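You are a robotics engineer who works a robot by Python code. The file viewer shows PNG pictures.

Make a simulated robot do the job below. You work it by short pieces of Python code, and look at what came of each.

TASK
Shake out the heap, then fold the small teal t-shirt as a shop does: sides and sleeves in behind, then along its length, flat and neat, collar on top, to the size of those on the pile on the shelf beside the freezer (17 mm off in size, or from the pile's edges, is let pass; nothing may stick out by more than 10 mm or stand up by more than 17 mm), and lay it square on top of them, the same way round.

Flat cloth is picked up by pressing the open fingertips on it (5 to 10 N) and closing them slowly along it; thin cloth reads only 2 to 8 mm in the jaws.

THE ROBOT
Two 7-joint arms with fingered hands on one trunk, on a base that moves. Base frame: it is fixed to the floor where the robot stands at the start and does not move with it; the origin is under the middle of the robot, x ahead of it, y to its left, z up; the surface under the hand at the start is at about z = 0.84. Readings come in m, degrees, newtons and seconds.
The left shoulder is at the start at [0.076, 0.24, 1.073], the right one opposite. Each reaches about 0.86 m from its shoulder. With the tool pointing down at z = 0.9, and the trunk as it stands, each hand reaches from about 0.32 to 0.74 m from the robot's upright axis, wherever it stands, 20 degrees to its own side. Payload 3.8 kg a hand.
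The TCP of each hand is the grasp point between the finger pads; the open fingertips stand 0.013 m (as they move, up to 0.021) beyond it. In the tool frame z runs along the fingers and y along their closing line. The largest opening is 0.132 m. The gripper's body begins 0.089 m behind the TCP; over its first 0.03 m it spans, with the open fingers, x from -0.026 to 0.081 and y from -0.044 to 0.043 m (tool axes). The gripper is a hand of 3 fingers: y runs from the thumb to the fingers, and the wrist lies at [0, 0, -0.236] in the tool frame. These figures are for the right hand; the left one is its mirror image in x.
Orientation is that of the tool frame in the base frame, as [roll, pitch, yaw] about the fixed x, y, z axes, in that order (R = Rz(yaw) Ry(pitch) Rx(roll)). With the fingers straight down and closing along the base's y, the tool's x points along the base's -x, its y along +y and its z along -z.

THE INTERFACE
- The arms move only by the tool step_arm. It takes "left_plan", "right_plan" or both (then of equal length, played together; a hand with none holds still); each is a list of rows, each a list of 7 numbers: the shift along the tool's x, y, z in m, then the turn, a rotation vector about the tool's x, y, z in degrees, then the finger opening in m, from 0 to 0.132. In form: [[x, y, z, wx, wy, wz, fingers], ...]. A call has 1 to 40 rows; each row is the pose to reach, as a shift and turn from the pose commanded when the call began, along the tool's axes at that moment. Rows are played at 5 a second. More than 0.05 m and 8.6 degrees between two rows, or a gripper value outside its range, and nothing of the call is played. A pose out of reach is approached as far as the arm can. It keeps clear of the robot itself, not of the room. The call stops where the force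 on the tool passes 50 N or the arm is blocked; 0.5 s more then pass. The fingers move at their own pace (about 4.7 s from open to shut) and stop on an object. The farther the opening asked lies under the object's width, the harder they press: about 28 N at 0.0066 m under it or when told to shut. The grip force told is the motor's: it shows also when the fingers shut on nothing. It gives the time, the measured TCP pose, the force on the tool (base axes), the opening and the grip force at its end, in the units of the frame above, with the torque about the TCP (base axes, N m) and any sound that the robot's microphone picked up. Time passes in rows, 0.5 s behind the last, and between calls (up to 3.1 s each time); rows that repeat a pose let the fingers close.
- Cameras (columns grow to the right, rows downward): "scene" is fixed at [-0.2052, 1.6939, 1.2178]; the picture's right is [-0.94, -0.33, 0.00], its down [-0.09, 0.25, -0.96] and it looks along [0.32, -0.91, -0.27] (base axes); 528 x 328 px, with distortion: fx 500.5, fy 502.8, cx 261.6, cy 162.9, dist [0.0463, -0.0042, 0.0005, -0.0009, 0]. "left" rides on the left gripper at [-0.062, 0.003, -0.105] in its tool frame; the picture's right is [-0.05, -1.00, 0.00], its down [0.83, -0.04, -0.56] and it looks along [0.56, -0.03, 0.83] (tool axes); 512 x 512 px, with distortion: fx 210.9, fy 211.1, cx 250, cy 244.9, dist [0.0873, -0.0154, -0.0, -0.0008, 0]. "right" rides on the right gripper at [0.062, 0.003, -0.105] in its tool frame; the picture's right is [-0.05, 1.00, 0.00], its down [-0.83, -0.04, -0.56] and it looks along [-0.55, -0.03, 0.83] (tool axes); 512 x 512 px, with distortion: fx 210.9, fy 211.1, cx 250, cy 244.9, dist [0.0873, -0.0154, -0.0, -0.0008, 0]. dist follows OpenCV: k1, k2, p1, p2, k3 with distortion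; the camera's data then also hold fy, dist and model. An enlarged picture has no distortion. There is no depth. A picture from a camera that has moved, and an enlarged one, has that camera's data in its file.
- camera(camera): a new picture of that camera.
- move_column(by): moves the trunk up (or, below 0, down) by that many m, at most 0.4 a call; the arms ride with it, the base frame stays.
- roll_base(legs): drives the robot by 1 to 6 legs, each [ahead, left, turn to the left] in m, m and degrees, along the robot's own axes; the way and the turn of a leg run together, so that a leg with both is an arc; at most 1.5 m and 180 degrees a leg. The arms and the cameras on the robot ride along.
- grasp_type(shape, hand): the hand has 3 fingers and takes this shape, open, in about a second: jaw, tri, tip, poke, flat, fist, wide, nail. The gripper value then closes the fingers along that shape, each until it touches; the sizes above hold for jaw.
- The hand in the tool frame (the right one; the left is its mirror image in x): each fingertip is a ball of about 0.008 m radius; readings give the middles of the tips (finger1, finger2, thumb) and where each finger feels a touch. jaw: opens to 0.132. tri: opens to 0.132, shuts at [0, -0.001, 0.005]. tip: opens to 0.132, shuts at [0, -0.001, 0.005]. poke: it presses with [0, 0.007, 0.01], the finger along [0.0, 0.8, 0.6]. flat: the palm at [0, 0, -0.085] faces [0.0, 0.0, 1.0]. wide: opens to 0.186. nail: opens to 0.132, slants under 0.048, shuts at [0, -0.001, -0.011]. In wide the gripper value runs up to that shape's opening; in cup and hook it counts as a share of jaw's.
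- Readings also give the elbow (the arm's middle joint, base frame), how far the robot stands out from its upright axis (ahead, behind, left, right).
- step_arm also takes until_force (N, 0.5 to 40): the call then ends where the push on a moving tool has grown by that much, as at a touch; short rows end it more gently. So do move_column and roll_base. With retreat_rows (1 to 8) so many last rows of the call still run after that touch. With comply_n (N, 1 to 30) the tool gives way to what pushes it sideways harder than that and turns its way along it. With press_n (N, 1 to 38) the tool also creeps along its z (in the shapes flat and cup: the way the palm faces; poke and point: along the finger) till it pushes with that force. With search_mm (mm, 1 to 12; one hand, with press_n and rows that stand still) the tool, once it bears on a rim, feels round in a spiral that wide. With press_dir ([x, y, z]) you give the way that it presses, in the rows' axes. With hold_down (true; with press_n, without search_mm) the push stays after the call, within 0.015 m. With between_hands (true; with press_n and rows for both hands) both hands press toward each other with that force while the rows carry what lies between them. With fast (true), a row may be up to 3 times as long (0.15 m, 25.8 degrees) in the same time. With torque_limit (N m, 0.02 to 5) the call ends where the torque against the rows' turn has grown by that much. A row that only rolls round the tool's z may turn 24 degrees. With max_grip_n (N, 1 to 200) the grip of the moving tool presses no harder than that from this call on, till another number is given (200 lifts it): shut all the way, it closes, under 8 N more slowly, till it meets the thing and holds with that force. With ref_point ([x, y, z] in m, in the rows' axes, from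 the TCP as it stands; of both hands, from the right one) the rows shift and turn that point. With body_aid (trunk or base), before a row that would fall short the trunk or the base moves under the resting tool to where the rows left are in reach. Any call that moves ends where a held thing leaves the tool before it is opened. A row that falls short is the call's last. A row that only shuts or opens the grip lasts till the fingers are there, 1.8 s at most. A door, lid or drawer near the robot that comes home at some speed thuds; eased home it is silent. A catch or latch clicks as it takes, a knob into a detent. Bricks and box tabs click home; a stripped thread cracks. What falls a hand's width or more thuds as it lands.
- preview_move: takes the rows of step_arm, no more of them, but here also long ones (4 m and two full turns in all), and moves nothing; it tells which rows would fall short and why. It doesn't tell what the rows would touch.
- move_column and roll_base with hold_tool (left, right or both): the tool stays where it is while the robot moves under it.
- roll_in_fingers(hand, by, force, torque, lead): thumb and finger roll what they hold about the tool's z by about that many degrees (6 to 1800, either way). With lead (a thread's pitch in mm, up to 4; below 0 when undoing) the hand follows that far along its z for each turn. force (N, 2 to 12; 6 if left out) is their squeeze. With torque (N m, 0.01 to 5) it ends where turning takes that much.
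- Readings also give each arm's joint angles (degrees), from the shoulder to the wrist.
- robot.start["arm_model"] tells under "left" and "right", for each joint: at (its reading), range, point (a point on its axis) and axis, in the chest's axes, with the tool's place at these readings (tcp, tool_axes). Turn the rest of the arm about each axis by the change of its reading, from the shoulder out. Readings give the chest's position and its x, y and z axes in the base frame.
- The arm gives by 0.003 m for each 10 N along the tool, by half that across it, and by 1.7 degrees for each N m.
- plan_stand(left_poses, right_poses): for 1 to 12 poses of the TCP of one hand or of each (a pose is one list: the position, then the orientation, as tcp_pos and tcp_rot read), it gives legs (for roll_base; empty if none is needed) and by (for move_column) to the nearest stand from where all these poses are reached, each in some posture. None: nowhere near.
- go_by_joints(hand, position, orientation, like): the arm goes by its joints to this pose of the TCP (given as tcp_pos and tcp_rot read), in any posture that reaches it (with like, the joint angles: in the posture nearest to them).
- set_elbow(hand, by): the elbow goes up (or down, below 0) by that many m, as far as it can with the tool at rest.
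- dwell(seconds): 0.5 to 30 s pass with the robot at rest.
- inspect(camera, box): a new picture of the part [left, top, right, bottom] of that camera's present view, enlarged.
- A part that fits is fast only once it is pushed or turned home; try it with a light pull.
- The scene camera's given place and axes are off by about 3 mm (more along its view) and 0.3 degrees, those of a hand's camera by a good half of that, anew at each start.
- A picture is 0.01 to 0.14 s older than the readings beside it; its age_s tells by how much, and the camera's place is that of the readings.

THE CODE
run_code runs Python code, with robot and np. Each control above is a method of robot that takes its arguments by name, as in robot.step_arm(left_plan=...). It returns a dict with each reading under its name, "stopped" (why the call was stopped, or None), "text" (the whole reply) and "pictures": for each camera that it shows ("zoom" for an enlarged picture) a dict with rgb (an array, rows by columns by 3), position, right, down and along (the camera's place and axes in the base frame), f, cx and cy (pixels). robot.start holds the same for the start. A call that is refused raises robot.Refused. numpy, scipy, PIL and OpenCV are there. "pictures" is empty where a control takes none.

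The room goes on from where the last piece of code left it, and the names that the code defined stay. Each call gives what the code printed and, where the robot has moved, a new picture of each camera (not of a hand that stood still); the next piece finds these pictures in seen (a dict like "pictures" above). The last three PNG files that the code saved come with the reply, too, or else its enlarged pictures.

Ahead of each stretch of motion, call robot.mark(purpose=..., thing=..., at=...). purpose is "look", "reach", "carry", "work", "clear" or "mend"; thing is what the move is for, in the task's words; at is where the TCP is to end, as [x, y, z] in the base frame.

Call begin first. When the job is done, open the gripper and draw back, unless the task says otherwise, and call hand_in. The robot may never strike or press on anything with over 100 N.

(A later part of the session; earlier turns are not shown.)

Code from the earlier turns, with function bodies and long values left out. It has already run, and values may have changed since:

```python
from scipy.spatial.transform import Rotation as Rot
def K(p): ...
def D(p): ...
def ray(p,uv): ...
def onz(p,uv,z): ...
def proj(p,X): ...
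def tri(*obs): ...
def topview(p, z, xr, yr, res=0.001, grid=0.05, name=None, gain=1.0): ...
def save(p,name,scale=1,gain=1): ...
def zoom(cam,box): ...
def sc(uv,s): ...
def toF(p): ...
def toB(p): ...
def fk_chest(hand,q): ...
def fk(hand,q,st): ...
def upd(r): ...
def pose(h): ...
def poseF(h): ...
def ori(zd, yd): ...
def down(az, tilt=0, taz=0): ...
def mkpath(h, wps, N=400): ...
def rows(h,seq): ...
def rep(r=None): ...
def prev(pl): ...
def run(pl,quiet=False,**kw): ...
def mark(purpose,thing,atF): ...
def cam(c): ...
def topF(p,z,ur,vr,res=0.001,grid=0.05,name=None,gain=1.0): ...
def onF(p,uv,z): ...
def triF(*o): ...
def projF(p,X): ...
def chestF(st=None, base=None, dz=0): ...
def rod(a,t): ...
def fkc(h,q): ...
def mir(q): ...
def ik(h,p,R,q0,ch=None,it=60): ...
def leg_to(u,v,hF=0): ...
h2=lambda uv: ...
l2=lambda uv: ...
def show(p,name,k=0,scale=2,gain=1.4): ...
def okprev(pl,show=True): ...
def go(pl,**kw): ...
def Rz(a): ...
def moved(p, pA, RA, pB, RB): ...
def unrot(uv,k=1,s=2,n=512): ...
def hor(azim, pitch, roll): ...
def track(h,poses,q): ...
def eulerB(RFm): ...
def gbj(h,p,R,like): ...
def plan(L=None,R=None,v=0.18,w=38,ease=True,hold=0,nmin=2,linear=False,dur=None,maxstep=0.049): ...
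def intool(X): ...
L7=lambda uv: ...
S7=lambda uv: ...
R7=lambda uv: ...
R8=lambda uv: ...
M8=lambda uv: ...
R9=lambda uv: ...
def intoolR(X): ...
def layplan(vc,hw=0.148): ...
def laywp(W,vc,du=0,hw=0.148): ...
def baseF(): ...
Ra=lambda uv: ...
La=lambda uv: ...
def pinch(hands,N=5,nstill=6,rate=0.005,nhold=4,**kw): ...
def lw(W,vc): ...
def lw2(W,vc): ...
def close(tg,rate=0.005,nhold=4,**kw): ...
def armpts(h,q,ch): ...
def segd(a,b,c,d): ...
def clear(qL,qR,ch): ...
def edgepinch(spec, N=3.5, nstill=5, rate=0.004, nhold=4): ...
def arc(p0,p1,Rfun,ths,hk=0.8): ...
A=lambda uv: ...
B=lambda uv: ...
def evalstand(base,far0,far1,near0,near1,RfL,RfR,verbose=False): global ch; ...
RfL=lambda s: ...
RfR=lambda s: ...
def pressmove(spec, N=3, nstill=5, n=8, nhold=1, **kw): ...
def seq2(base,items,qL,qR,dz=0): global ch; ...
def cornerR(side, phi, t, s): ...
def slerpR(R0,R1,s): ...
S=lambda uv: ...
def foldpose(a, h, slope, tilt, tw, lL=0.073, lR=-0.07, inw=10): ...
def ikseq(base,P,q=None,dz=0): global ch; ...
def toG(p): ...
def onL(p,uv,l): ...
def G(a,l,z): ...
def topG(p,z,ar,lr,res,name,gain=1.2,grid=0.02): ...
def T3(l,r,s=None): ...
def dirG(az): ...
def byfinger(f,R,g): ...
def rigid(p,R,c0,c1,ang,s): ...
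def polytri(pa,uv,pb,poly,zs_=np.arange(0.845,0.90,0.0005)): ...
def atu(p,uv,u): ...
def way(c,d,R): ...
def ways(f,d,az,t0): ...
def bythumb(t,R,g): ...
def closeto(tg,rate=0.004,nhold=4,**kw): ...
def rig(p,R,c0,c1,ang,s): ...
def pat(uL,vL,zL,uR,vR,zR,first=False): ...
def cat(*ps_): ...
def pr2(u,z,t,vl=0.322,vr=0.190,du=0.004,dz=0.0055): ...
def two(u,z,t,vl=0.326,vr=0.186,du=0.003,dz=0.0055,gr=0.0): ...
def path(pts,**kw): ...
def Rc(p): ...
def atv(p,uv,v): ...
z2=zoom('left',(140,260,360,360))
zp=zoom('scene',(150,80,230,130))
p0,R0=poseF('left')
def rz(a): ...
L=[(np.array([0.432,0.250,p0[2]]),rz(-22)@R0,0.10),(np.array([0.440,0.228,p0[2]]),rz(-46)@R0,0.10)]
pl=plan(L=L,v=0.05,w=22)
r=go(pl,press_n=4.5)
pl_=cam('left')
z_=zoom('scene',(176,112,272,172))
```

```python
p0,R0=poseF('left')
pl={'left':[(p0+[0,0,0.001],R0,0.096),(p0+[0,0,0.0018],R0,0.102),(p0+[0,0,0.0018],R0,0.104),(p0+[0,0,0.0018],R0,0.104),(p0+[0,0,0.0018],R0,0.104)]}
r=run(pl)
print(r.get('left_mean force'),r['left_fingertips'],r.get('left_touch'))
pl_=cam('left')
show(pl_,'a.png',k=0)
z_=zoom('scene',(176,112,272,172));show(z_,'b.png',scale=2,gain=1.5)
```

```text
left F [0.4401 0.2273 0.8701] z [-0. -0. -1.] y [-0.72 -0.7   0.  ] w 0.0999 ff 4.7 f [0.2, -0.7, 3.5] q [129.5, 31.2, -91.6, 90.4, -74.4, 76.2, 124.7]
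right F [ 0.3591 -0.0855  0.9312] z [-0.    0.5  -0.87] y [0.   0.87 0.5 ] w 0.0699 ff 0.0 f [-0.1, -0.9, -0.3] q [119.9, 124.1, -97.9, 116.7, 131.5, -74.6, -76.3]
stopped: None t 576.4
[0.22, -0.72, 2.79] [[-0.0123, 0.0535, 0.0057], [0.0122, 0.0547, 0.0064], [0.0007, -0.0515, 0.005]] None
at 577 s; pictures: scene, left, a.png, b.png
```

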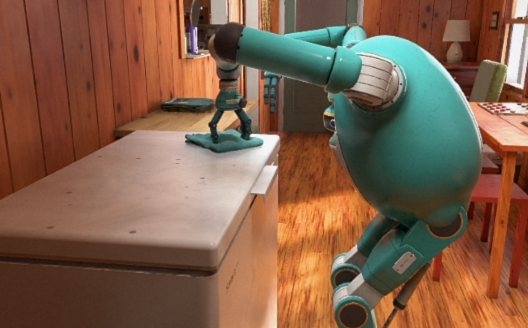

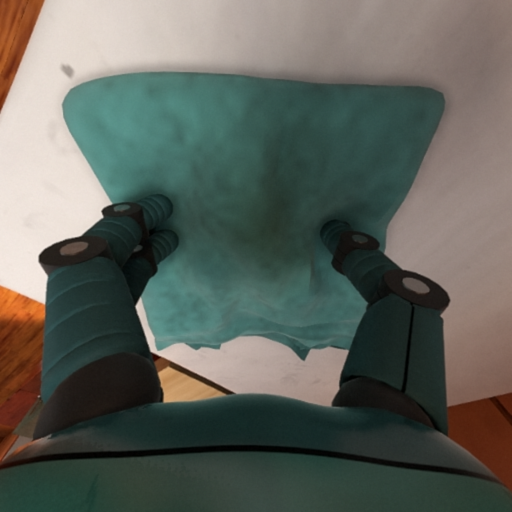

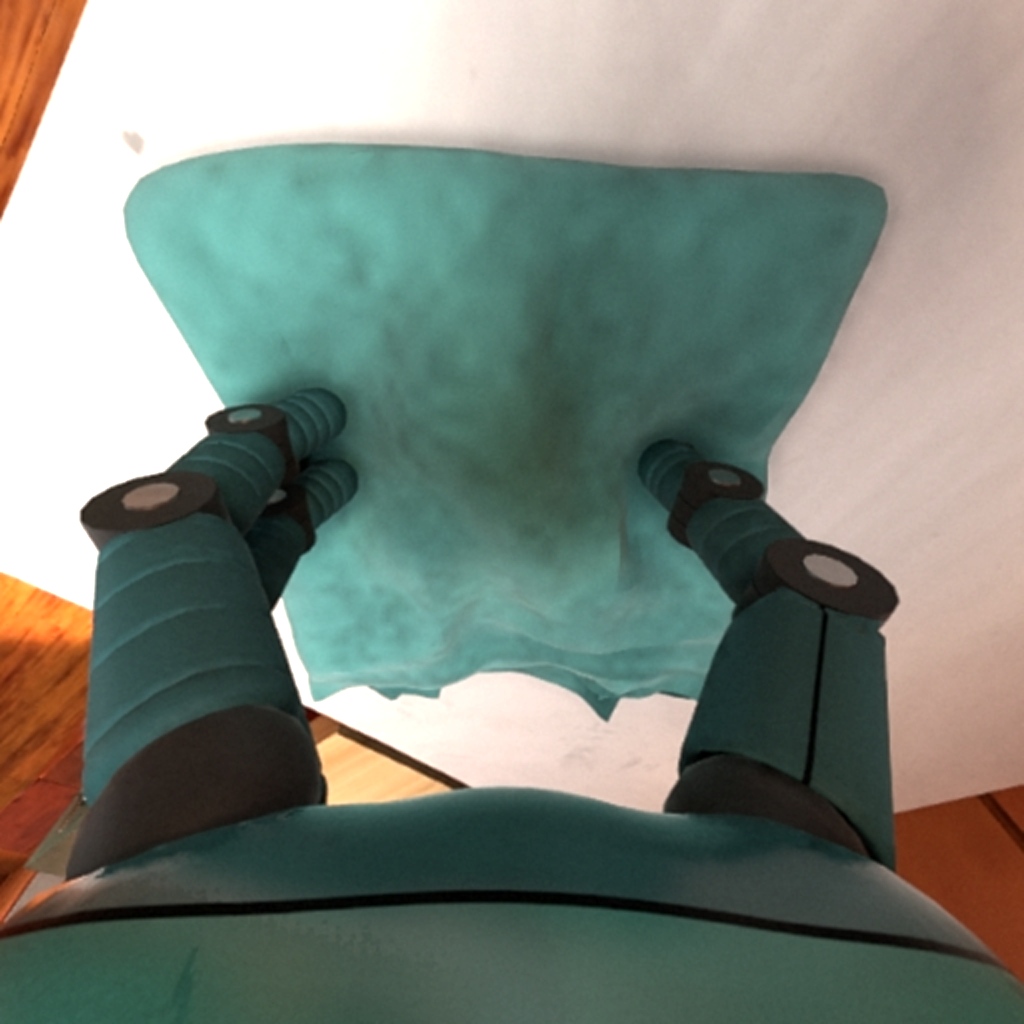

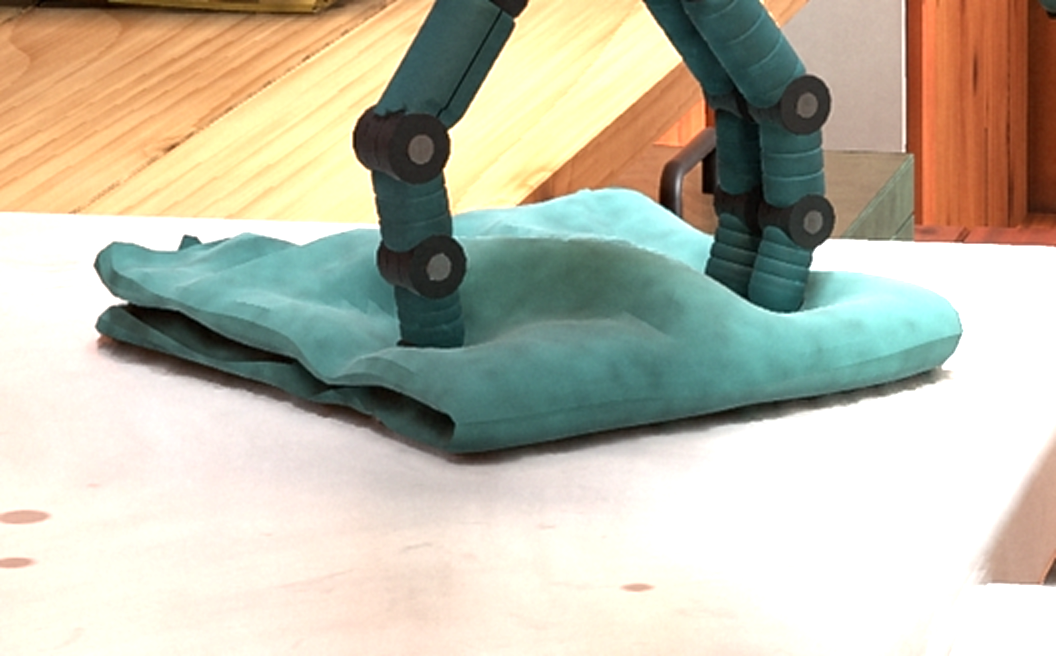

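```python
p0,R0=poseF('left')
pl={'left':[(p0+[0,0,dz],R0,0.106) for dz in (0.001,0.002,0.003,0.004,0.004,0.004)]}
r=run(pl)
print(r.get('left_mean force'),r['left_fingertips'],r.get('left_touch'))
pl_=cam('left')
show(pl_,'a.png',k=0)
z_=zoom('scene',(176,112,272,172));show(z_,'b.png',scale=2,gain=1.5)
```

```text
left F [0.4405 0.2279 0.873 ] z [-0. -0. -1.] y [-0.72 -0.7   0.  ] w 0.1066 ff 0.0 f [0.3, -0.3, 0.5] q [129.7, 31.4, -91.4, 90.4, -74.1, 76.5, 124.6]
right F [ 0.3593 -0.0855  0.9311] z [-0.01  0.5  -0.87] y [0.   0.87 0.5 ] w 0.0699 ff 0.0 f [-0.1, -0.9, -0.2] q [119.9, 124.1, -97.9, 116.8, 131.6, -74.6, -76.3]
stopped: None t 578.4
[0.32, -0.39, 0.42] [[-0.0117, 0.0615, 0.0051], [0.0124, 0.0613, 0.0053], [-0.0008, -0.0632, 0.0045]] None
at 578 s; pictures: scene, left, a.png, b.png
```

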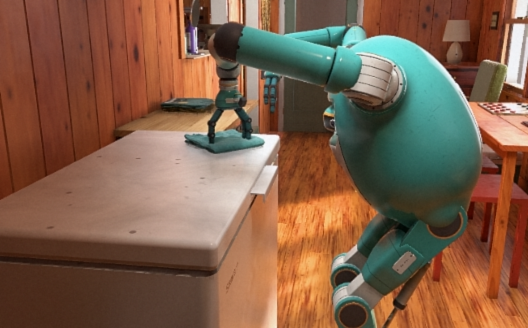

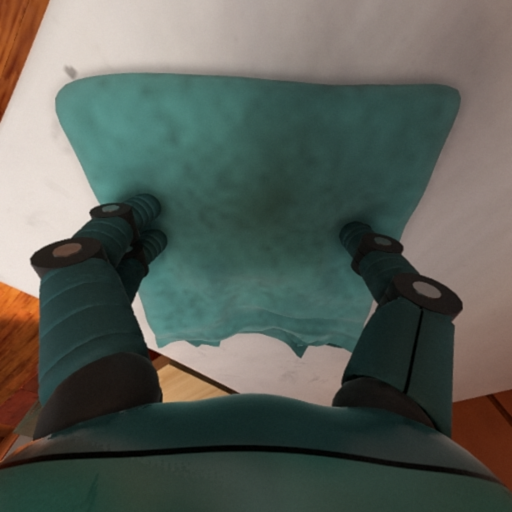

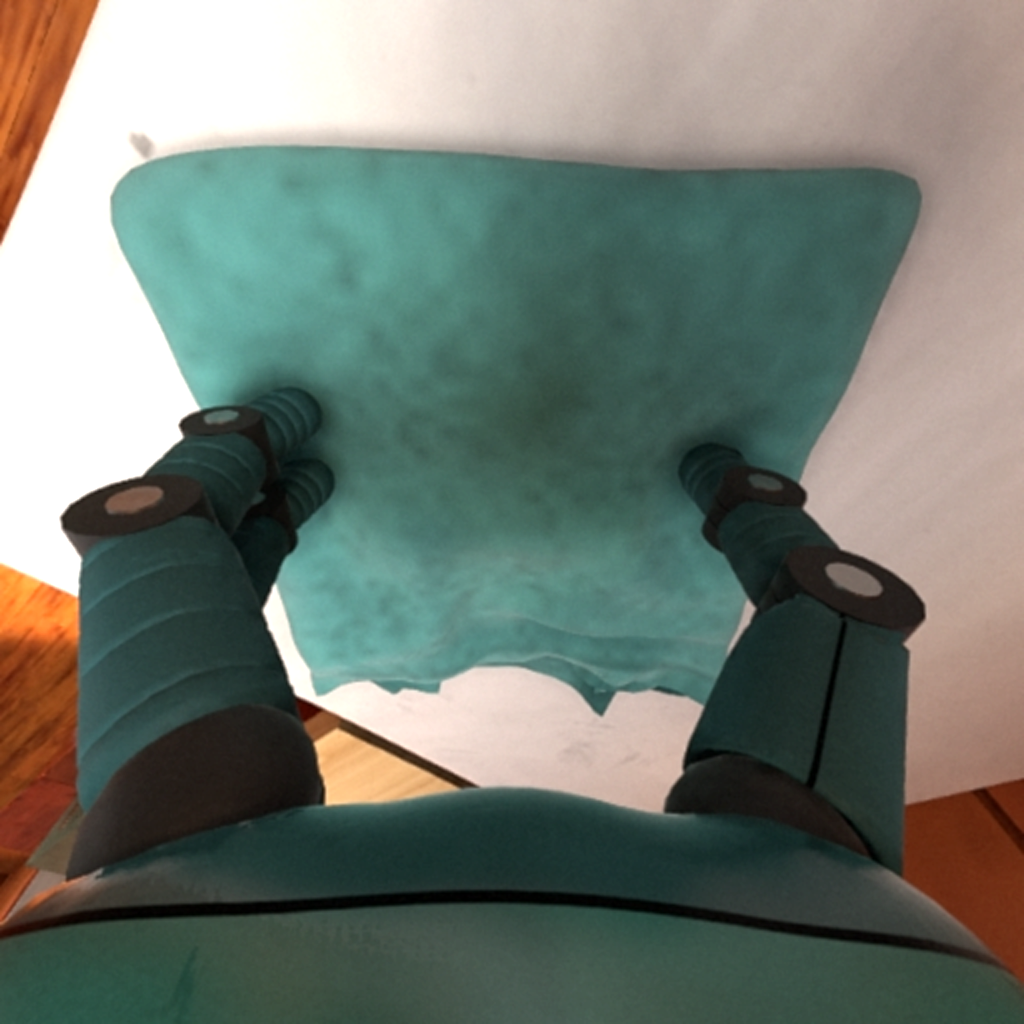

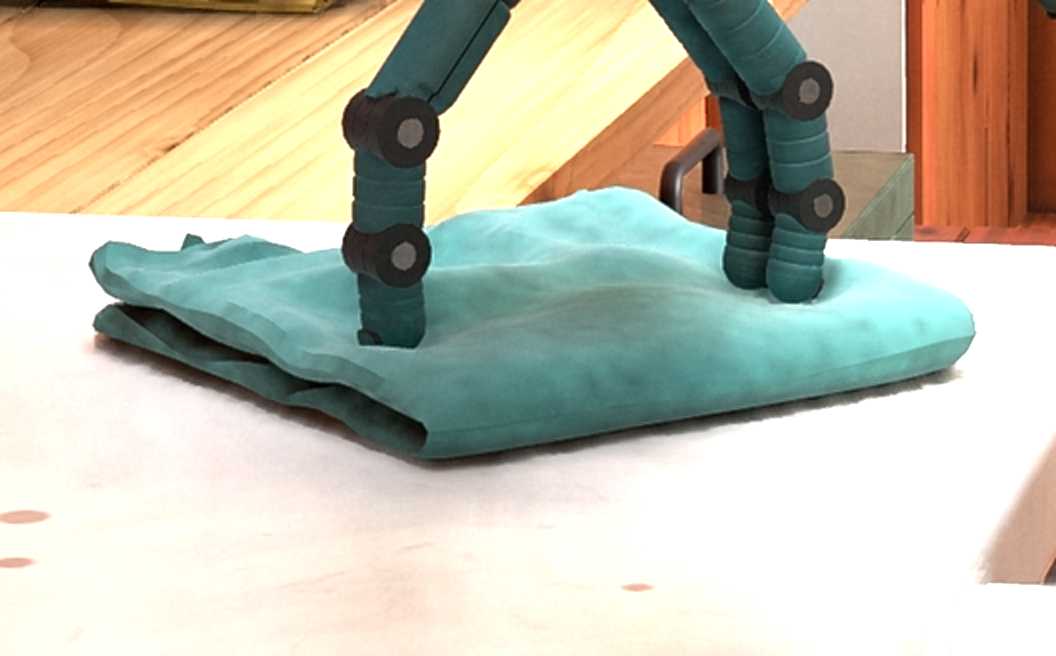

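```python
p0,R0=poseF('left')
zc=p0[2]-0.0038
L=[(np.array([p0[0],p0[1],zc]),R0,0.106),(np.array([0.440,0.213,zc]),rz(-24)@R0,0.106),(np.array([0.436,0.19,zc]),rz(-46)@R0,0.106),(np.array([0.428,0.15,zc]),rz(-46)@R0,0.106)]
pl=plan(L=L,v=0.045,w=22,dur=[0.6,0,0,0])
r=go(pl)
print(r['left_fingertips'])
pl_=cam('left');pr_=cam('right')
show(pl_,'a.png',k=0);show(pr_,'c.png')
z_=zoom('scene',(186,108,282,168));show(z_,'b.png',scale=2,gain=1.5)
```

```text
left F [0.428  0.1501 0.87  ] z [-0.  0. -1.] y [-1.    0.03  0.  ] w 0.1051 ff 0.2 f [0.5, 0.5, 1.8] q [128.6, 17.9, -86.6, 77.9, -76.2, 80.8, 80.5]
right F [ 0.3592 -0.0854  0.9311] z [-0.01  0.5  -0.87] y [0.   0.87 0.5 ] w 0.0699 ff 0.0 f [-0.2, -1.0, -0.1] q [119.9, 124.1, -97.9, 116.8, 131.5, -74.6, -76.3]
stopped: None t 582.9
[[-0.0117, 0.0615, 0.0051], [0.0124, 0.0613, 0.0053], [0.0009, -0.062, 0.0037]]
at 583 s; pictures: scene, left, a.png, c.png, b.png
```

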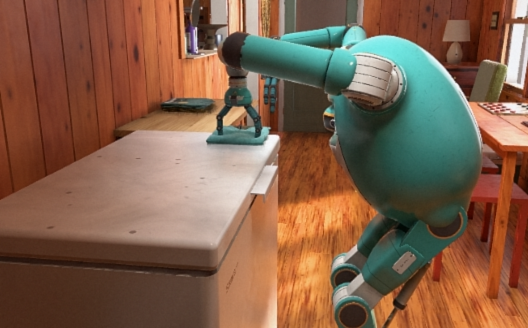

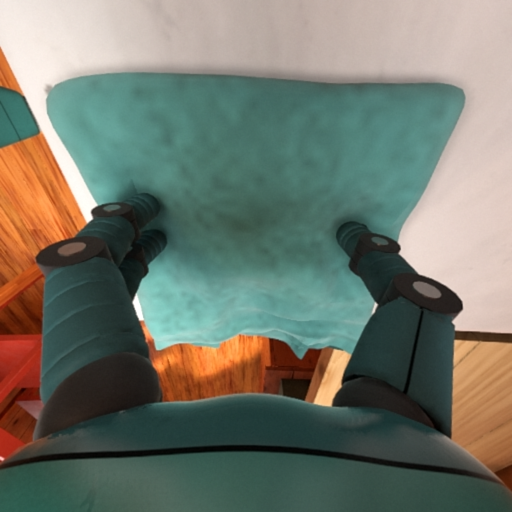

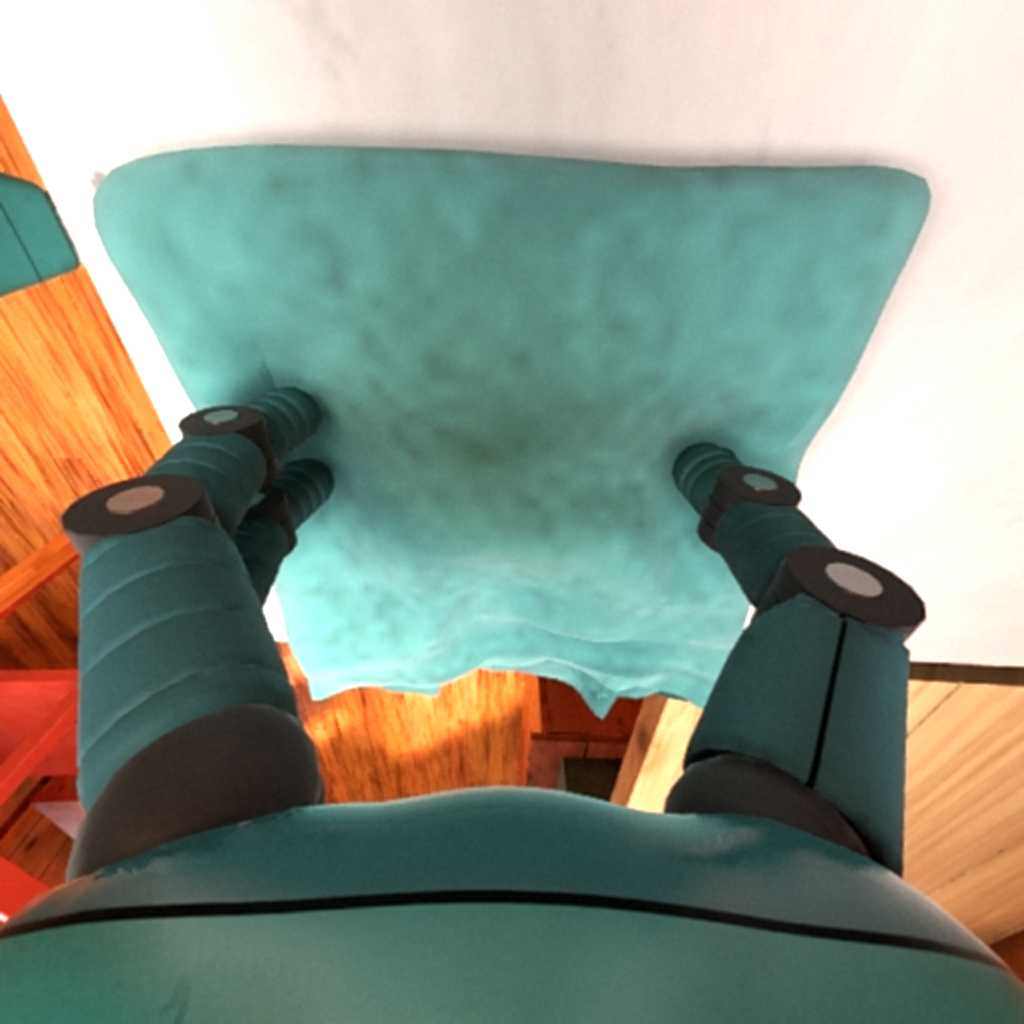

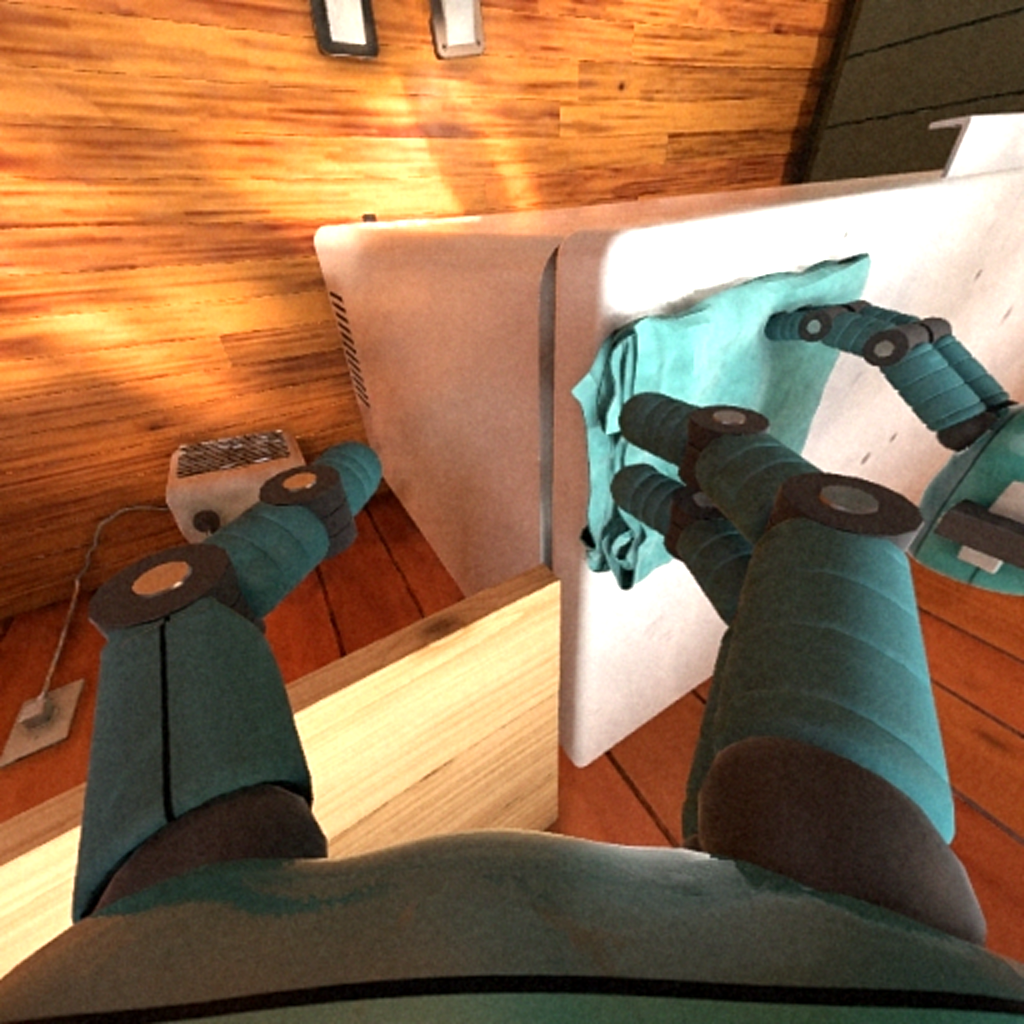

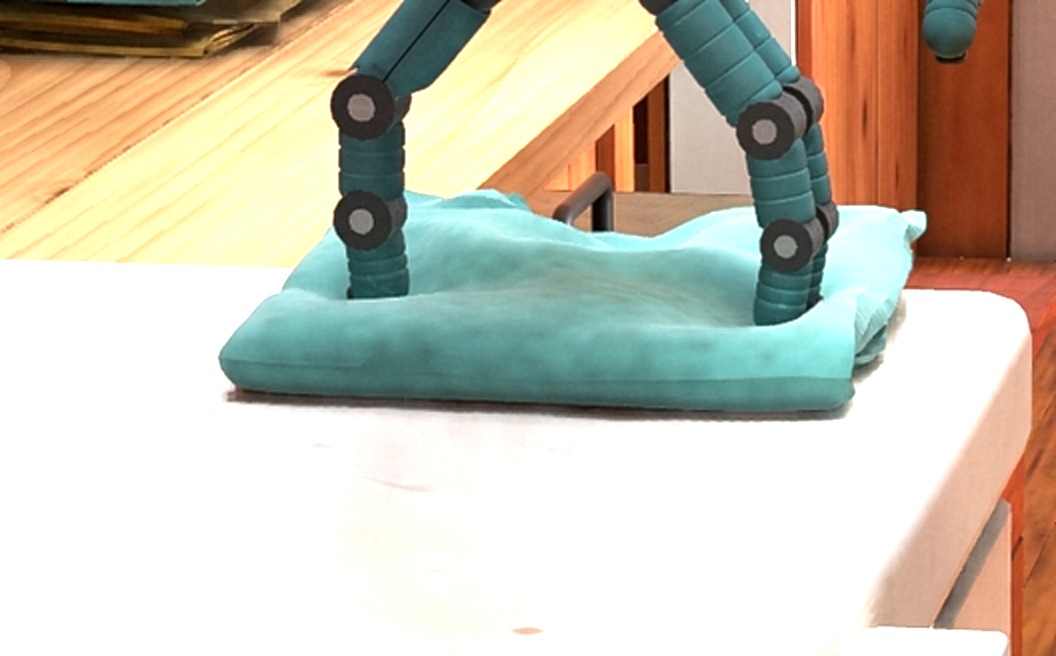

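```python
def legs_via(pts):
    cur=baseF();out=[]
    for u,v,h in pts:
        d=np.array([u-cur[0],v-cur[1],0]);dth=h-cur[2]
        b=rz(-(cur[2]+dth/2))@d;k=np.sinc(np.radians(dth)/2/np.pi)
        out.append([float(b[0]/k),float(b[1]/k),float(dth)]);cur=np.array([u,v,h])
    return out
lg=legs_via([(-0.055,0.185,-12),(-0.058,0.09,-30)]);print(lg)
for b in [(-0.055,0.185,-12),(-0.058,0.09,-30)]:
    ikseq(b,[(poseF('left'),poseF('right'))])
mark('reach','t-shirt open end (stand for the two-hand grasp)',[0.36,0.01,0.86])
r=upd(robot.roll_base(legs=lg,hold_tool='both'));rep(r);print(baseF())
pl_=cam('left');pr_=cam('right')
show(pl_,'a.png',k=0);show(pr_,'c.png')
```

```text
[[-0.028146889357825163, -0.0868570050876066, -15.1], [0.03137307143793017, -0.09013545454161442, -18.0]]
[0.428 0.15  0.87 ] [124.  52. -90. 103. -78.  78.  85.] 0.0 0.0 [ 0.359 -0.085  0.931] [110.  86. -77. 109. 127. -70. -59.] 0.0 0.0 cl 0.245
[0.428 0.15  0.87 ] [112.  97. -86. 130. -81.  78.  85.] 0.0 0.0 [ 0.359 -0.085  0.931] [117.  47. -76.  94. 120. -71. -51.] 0.0 0.0 cl 0.245
left F [0.4276 0.1551 0.8699] z [-0. -0. -1.] y [-1.    0.02  0.  ] w 0.1069 ff 0.0 f [0.4, -1.4, 4.0] q [118.0, 98.0, -93.6, 130.8, -81.3, 76.0, 84.6]
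right F [ 0.3614 -0.0815  0.9307] z [-0.01  0.5  -0.86] y [-0.    0.86  0.5 ] w 0.0699 ff 0.1 f [-0.4, -0.8, 0.0] q [126.8, 47.7, -90.4, 93.8, 131.3, -62.0, -57.4]
stopped: None t 590.0
[ -0.0609   0.0923 -29.6   ]
at 590 s; pictures: scene, right, left, a.png, c.png
```

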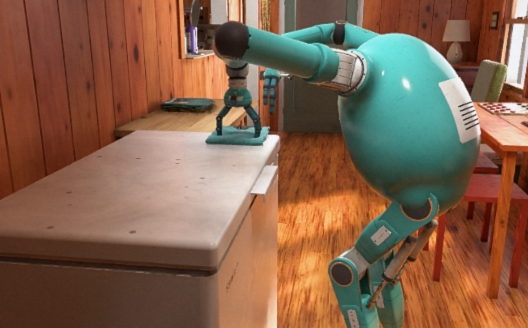

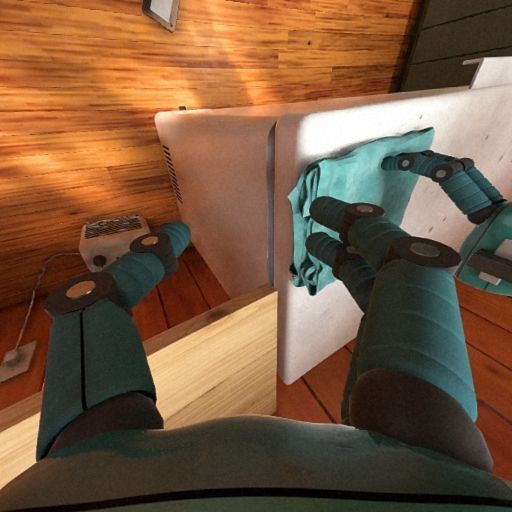

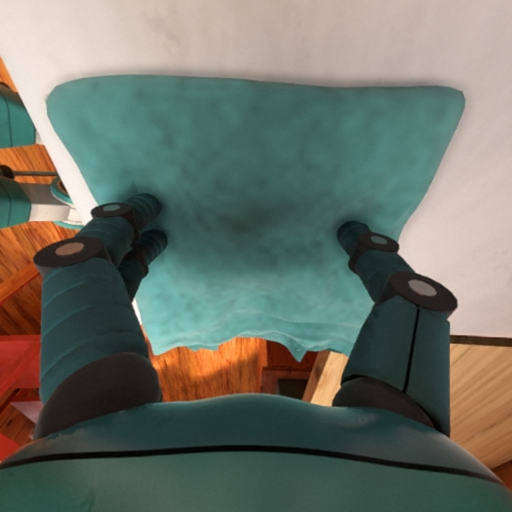

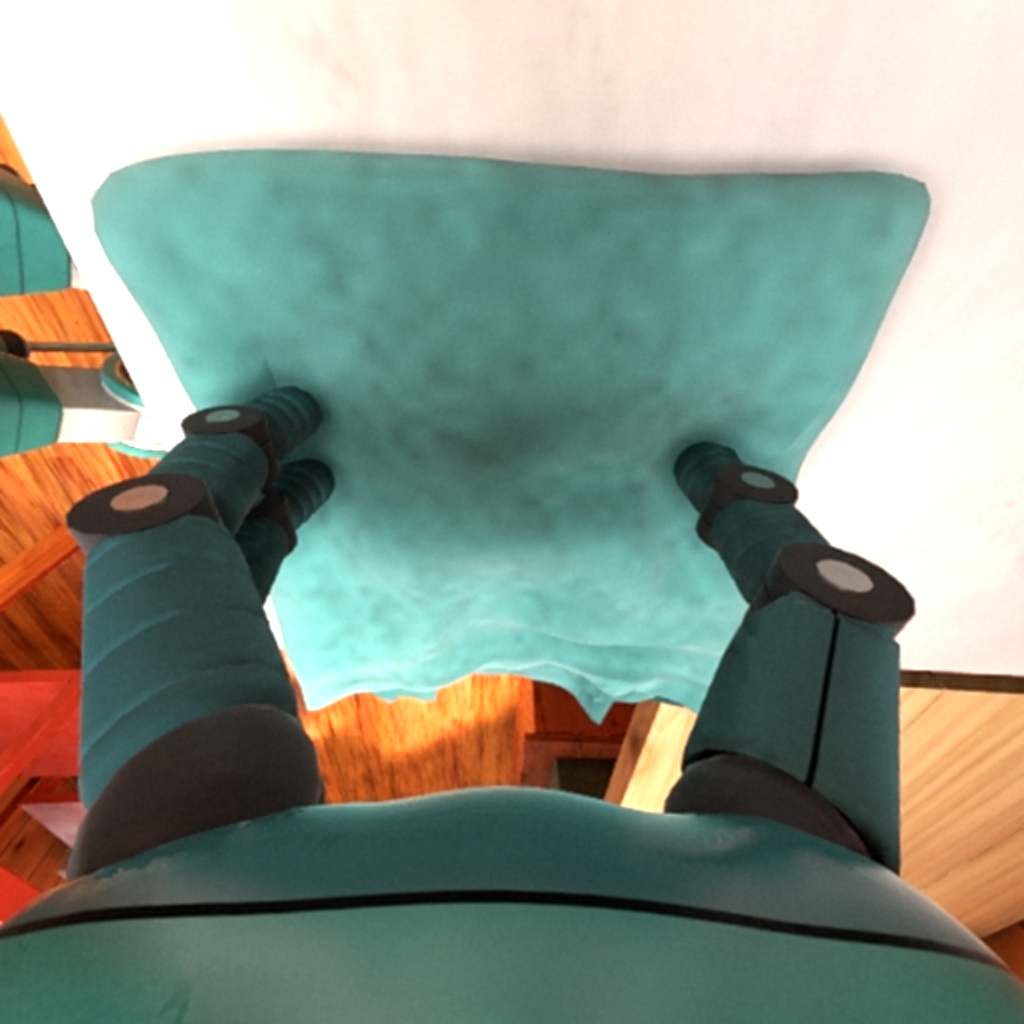

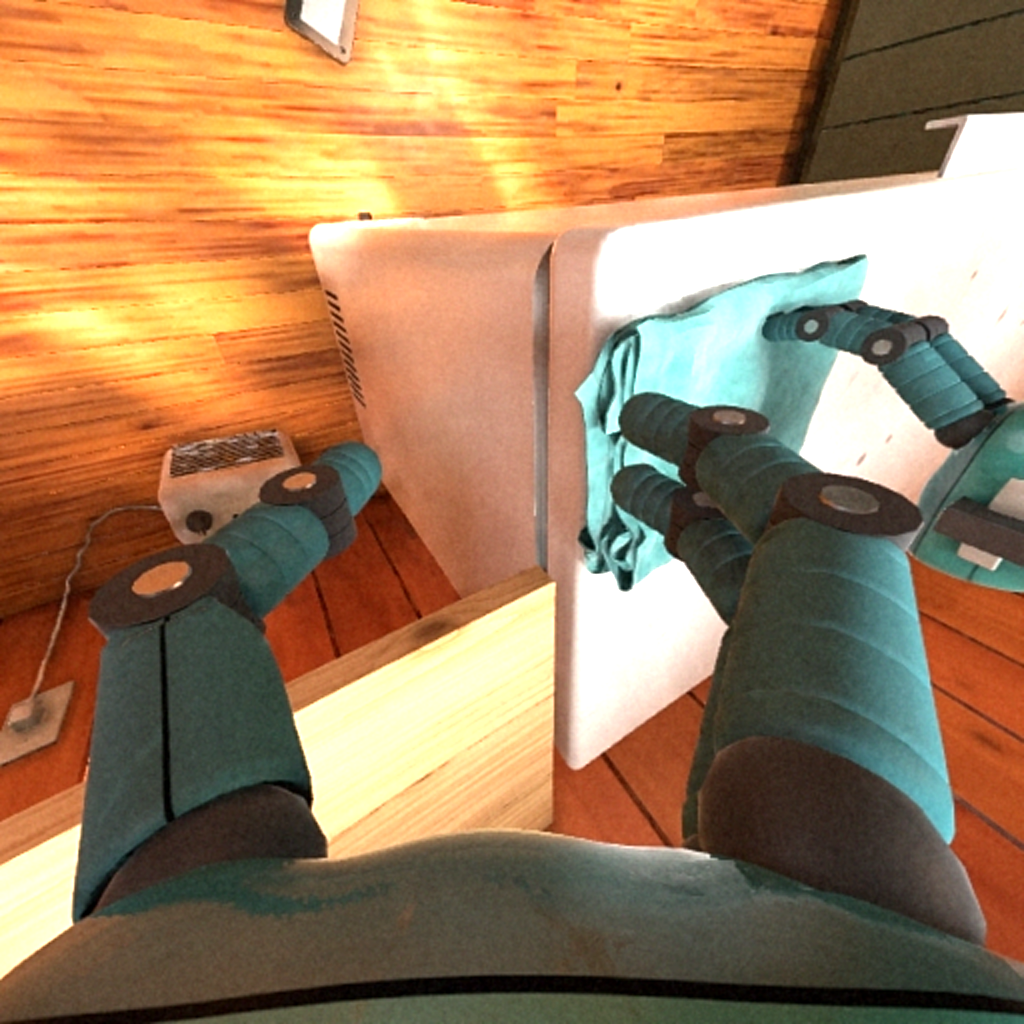

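```python
p0,R0=poseF('left')
L=[(np.array([0.425,0.112,p0[2]+0.0005]),R0,0.106)]
R=[(np.array([0.364,-0.078,0.872]),down(90,45,90),0.07)]
pl=plan(L=L,R=R,v=0.04,w=15)
r=go(pl)
print(r['left_fingertips'])
pl_=cam('left');pr_=cam('right')
show(pl_,'a.png',k=0);show(pr_,'b.png',k=1,gain=1.2)
z3=zoom('right',(200,130,420,350));show(z3,'c.png',k=1,gain=1.2)
```

```text
left F [0.4251 0.112  0.8709] z [-0.01 -0.   -1.  ] y [-1.    0.02  0.01] w 0.1058 ff 0.1 f [-0.3, 0.2, 1.9] q [118.3, 89.5, -92.1, 127.8, -81.0, 76.4, 90.1]
right F [ 0.3638 -0.0783  0.8722] z [-0.    0.71 -0.71] y [0.   0.71 0.71] w 0.0699 ff 0.2 f [-0.4, -0.4, 0.5] q [111.1, 48.5, -86.0, 91.3, 136.3, -55.6, -71.0]
stopped: None t 592.8
[[-0.0124, 0.0616, 0.0046], [0.0124, 0.0613, 0.0053], [0.0009, -0.062, 0.0037]]
at 593 s; pictures: scene, right, left, a.png, b.png, c.png
```

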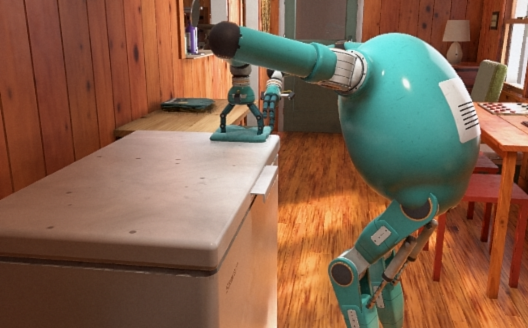

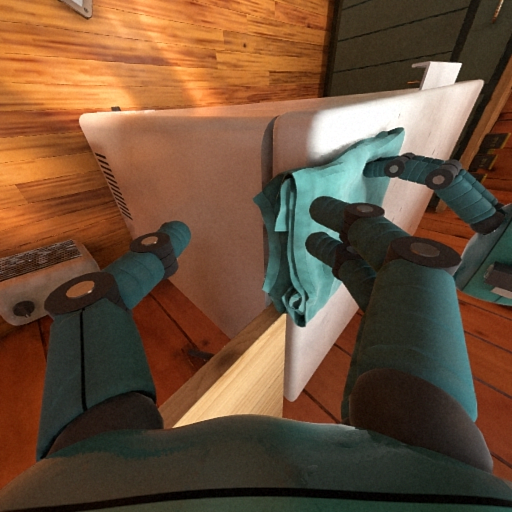

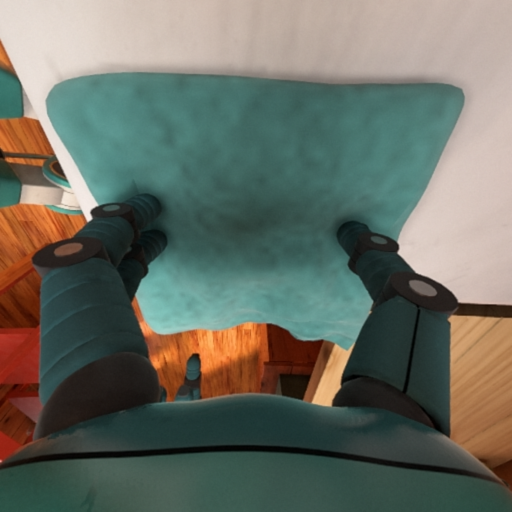

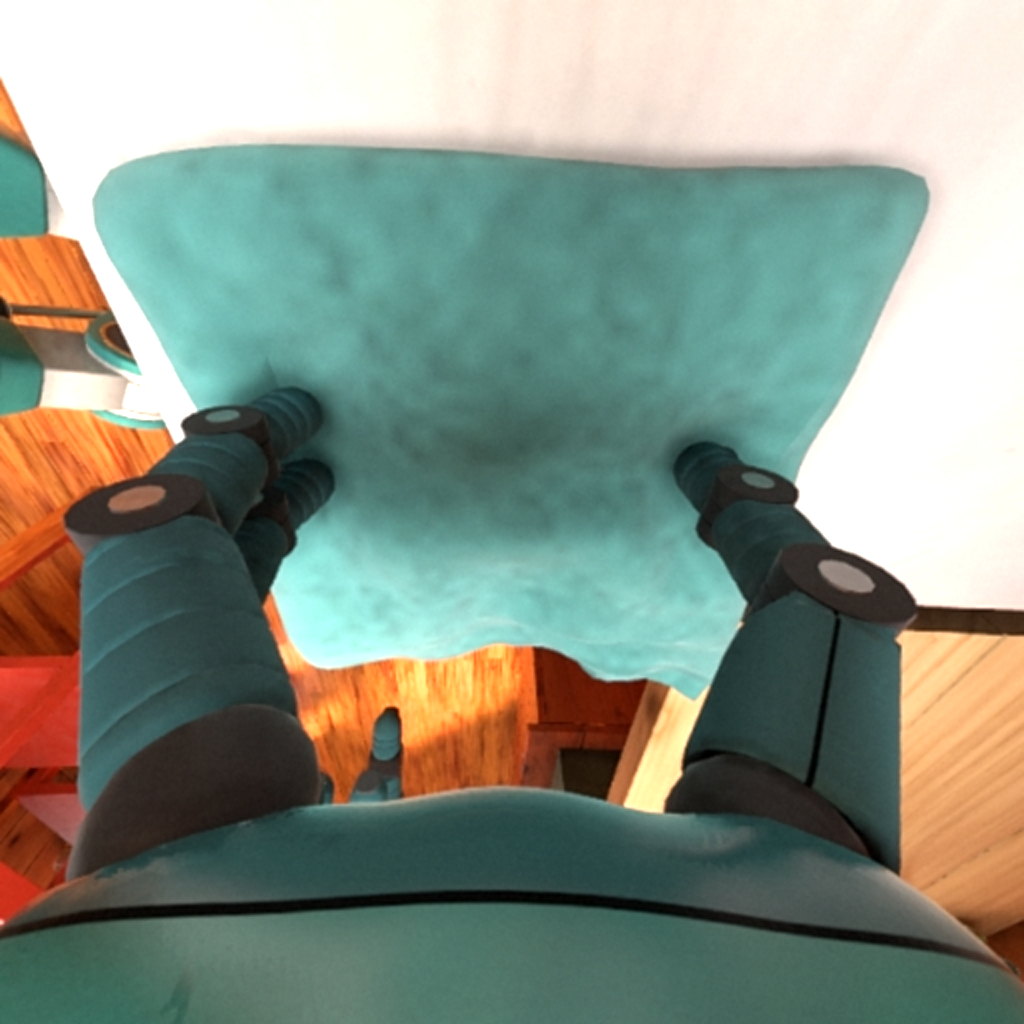

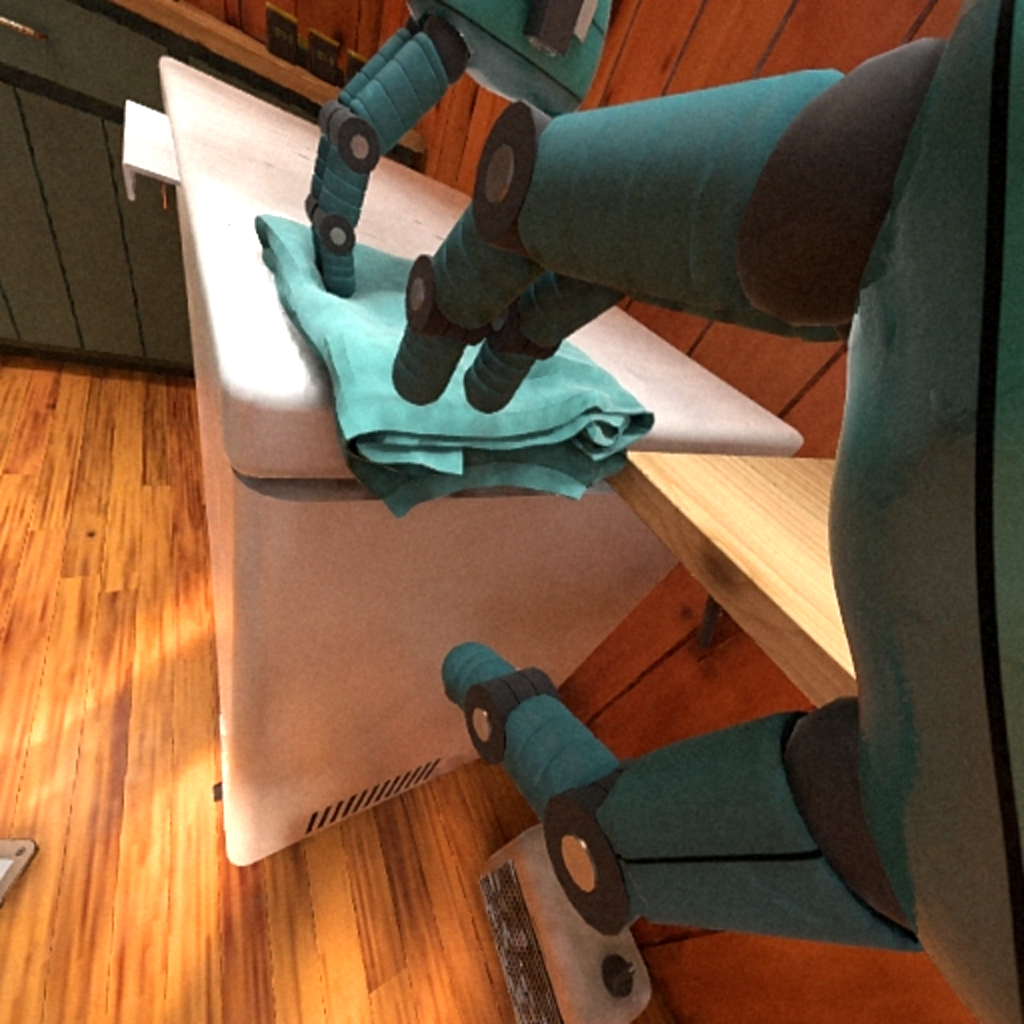

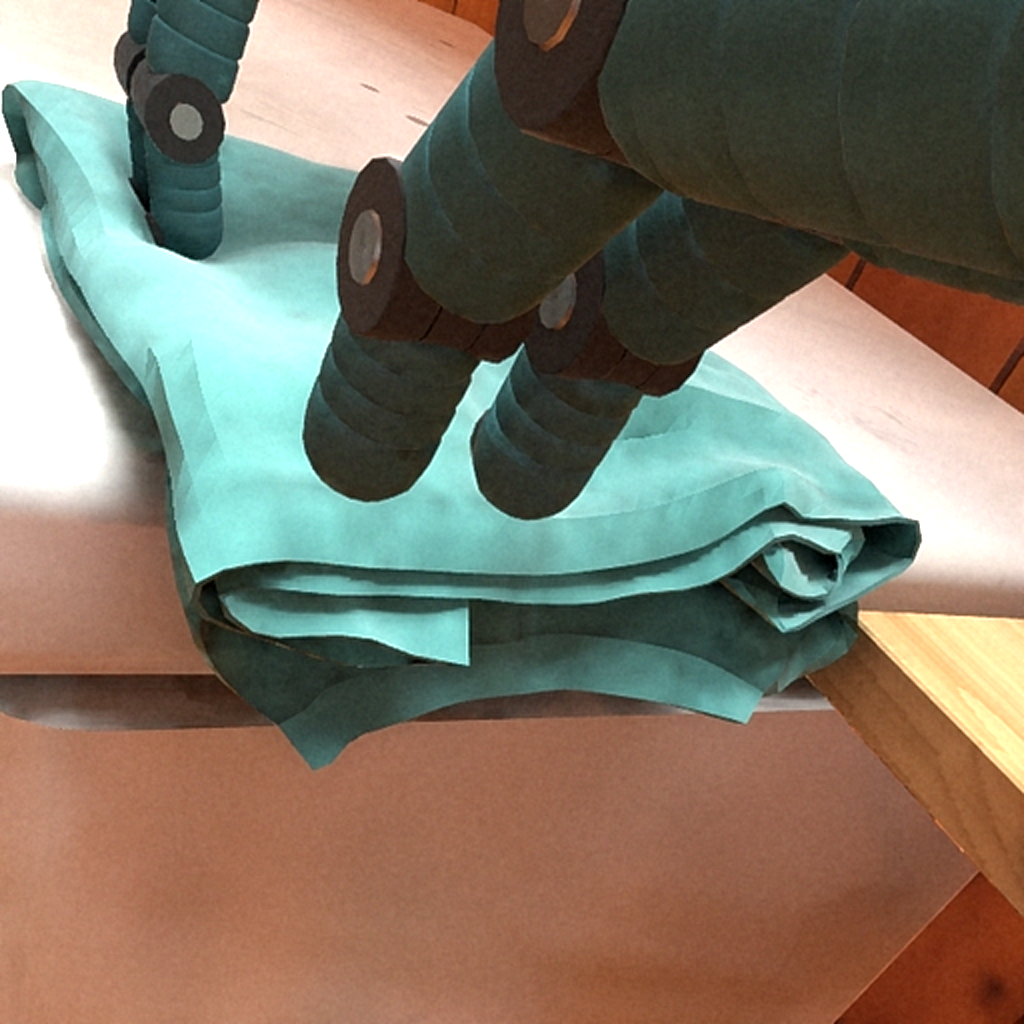

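```python
ZR1=z3;PR1=pr_;PL1=pl_
K1=lambda x,y:(1023-y,x)
for nm,xy,u in [('near hem corner',(196,583),0.342),('near shoulder corner',(205,655),0.342),('near neck',(316,768),0.374),('far neck',(750,722),0.474),('far hem corner',(920,535),0.515),('far shoulder',(857,630),0.515),('flap end',(468,664),0.397),('side at lid edge',(165,455),0.342),('side top',(150,350),0.345)]:
    print(nm,atu(ZR1,K1(*xy),u))
# lid edge and shelf corner
print('shelf corner',onF(ZR1,S(K1(858,612)),0.8415))
for xy in [(60,676),(10,678)]: print('lid lower edge',atv(ZR1,K1(*xy),0.03))
print('lid top edge',onF(ZR1,S(K1(60,505)),0.8525),onF(ZR1,S(K1(980,585)),0.8525))
zs=zoom('scene',(200,105,290,160));show(zs,'a.png',gain=1.5)
z4=zoom('right',(255,260,335,340));show(z4,'b.png',k=1,gain=1.5)
z5=zoom('right',(240,150,330,240));show(z5,'c.png',k=1,gain=1.5)
```

```text
near hem corner [ 0.342  -0.0294  0.8642]
near shoulder corner [ 0.342  -0.0385  0.8586]
near neck [ 0.374  -0.0204  0.8167]
far neck [ 0.474  -0.0283  0.8328]
far hem corner [ 0.515  -0.0107  0.8759]
far shoulder [ 0.515  -0.0114  0.848 ]
flap end [ 0.397  -0.0219  0.844 ]
side at lid edge [ 0.342  -0.0054  0.8703]
side top [0.345  0.0227 0.8739]
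shelf corner [0.5371 0.0062 0.8415]
lid lower edge [0.3374 0.03   0.7974]
lid lower edge [0.3279 0.03   0.7968]
lid top edge [0.3305 0.0072 0.8525] [0.5861 0.0081 0.8525]
at 593 s; pictures: a.png, b.png, c.png
```

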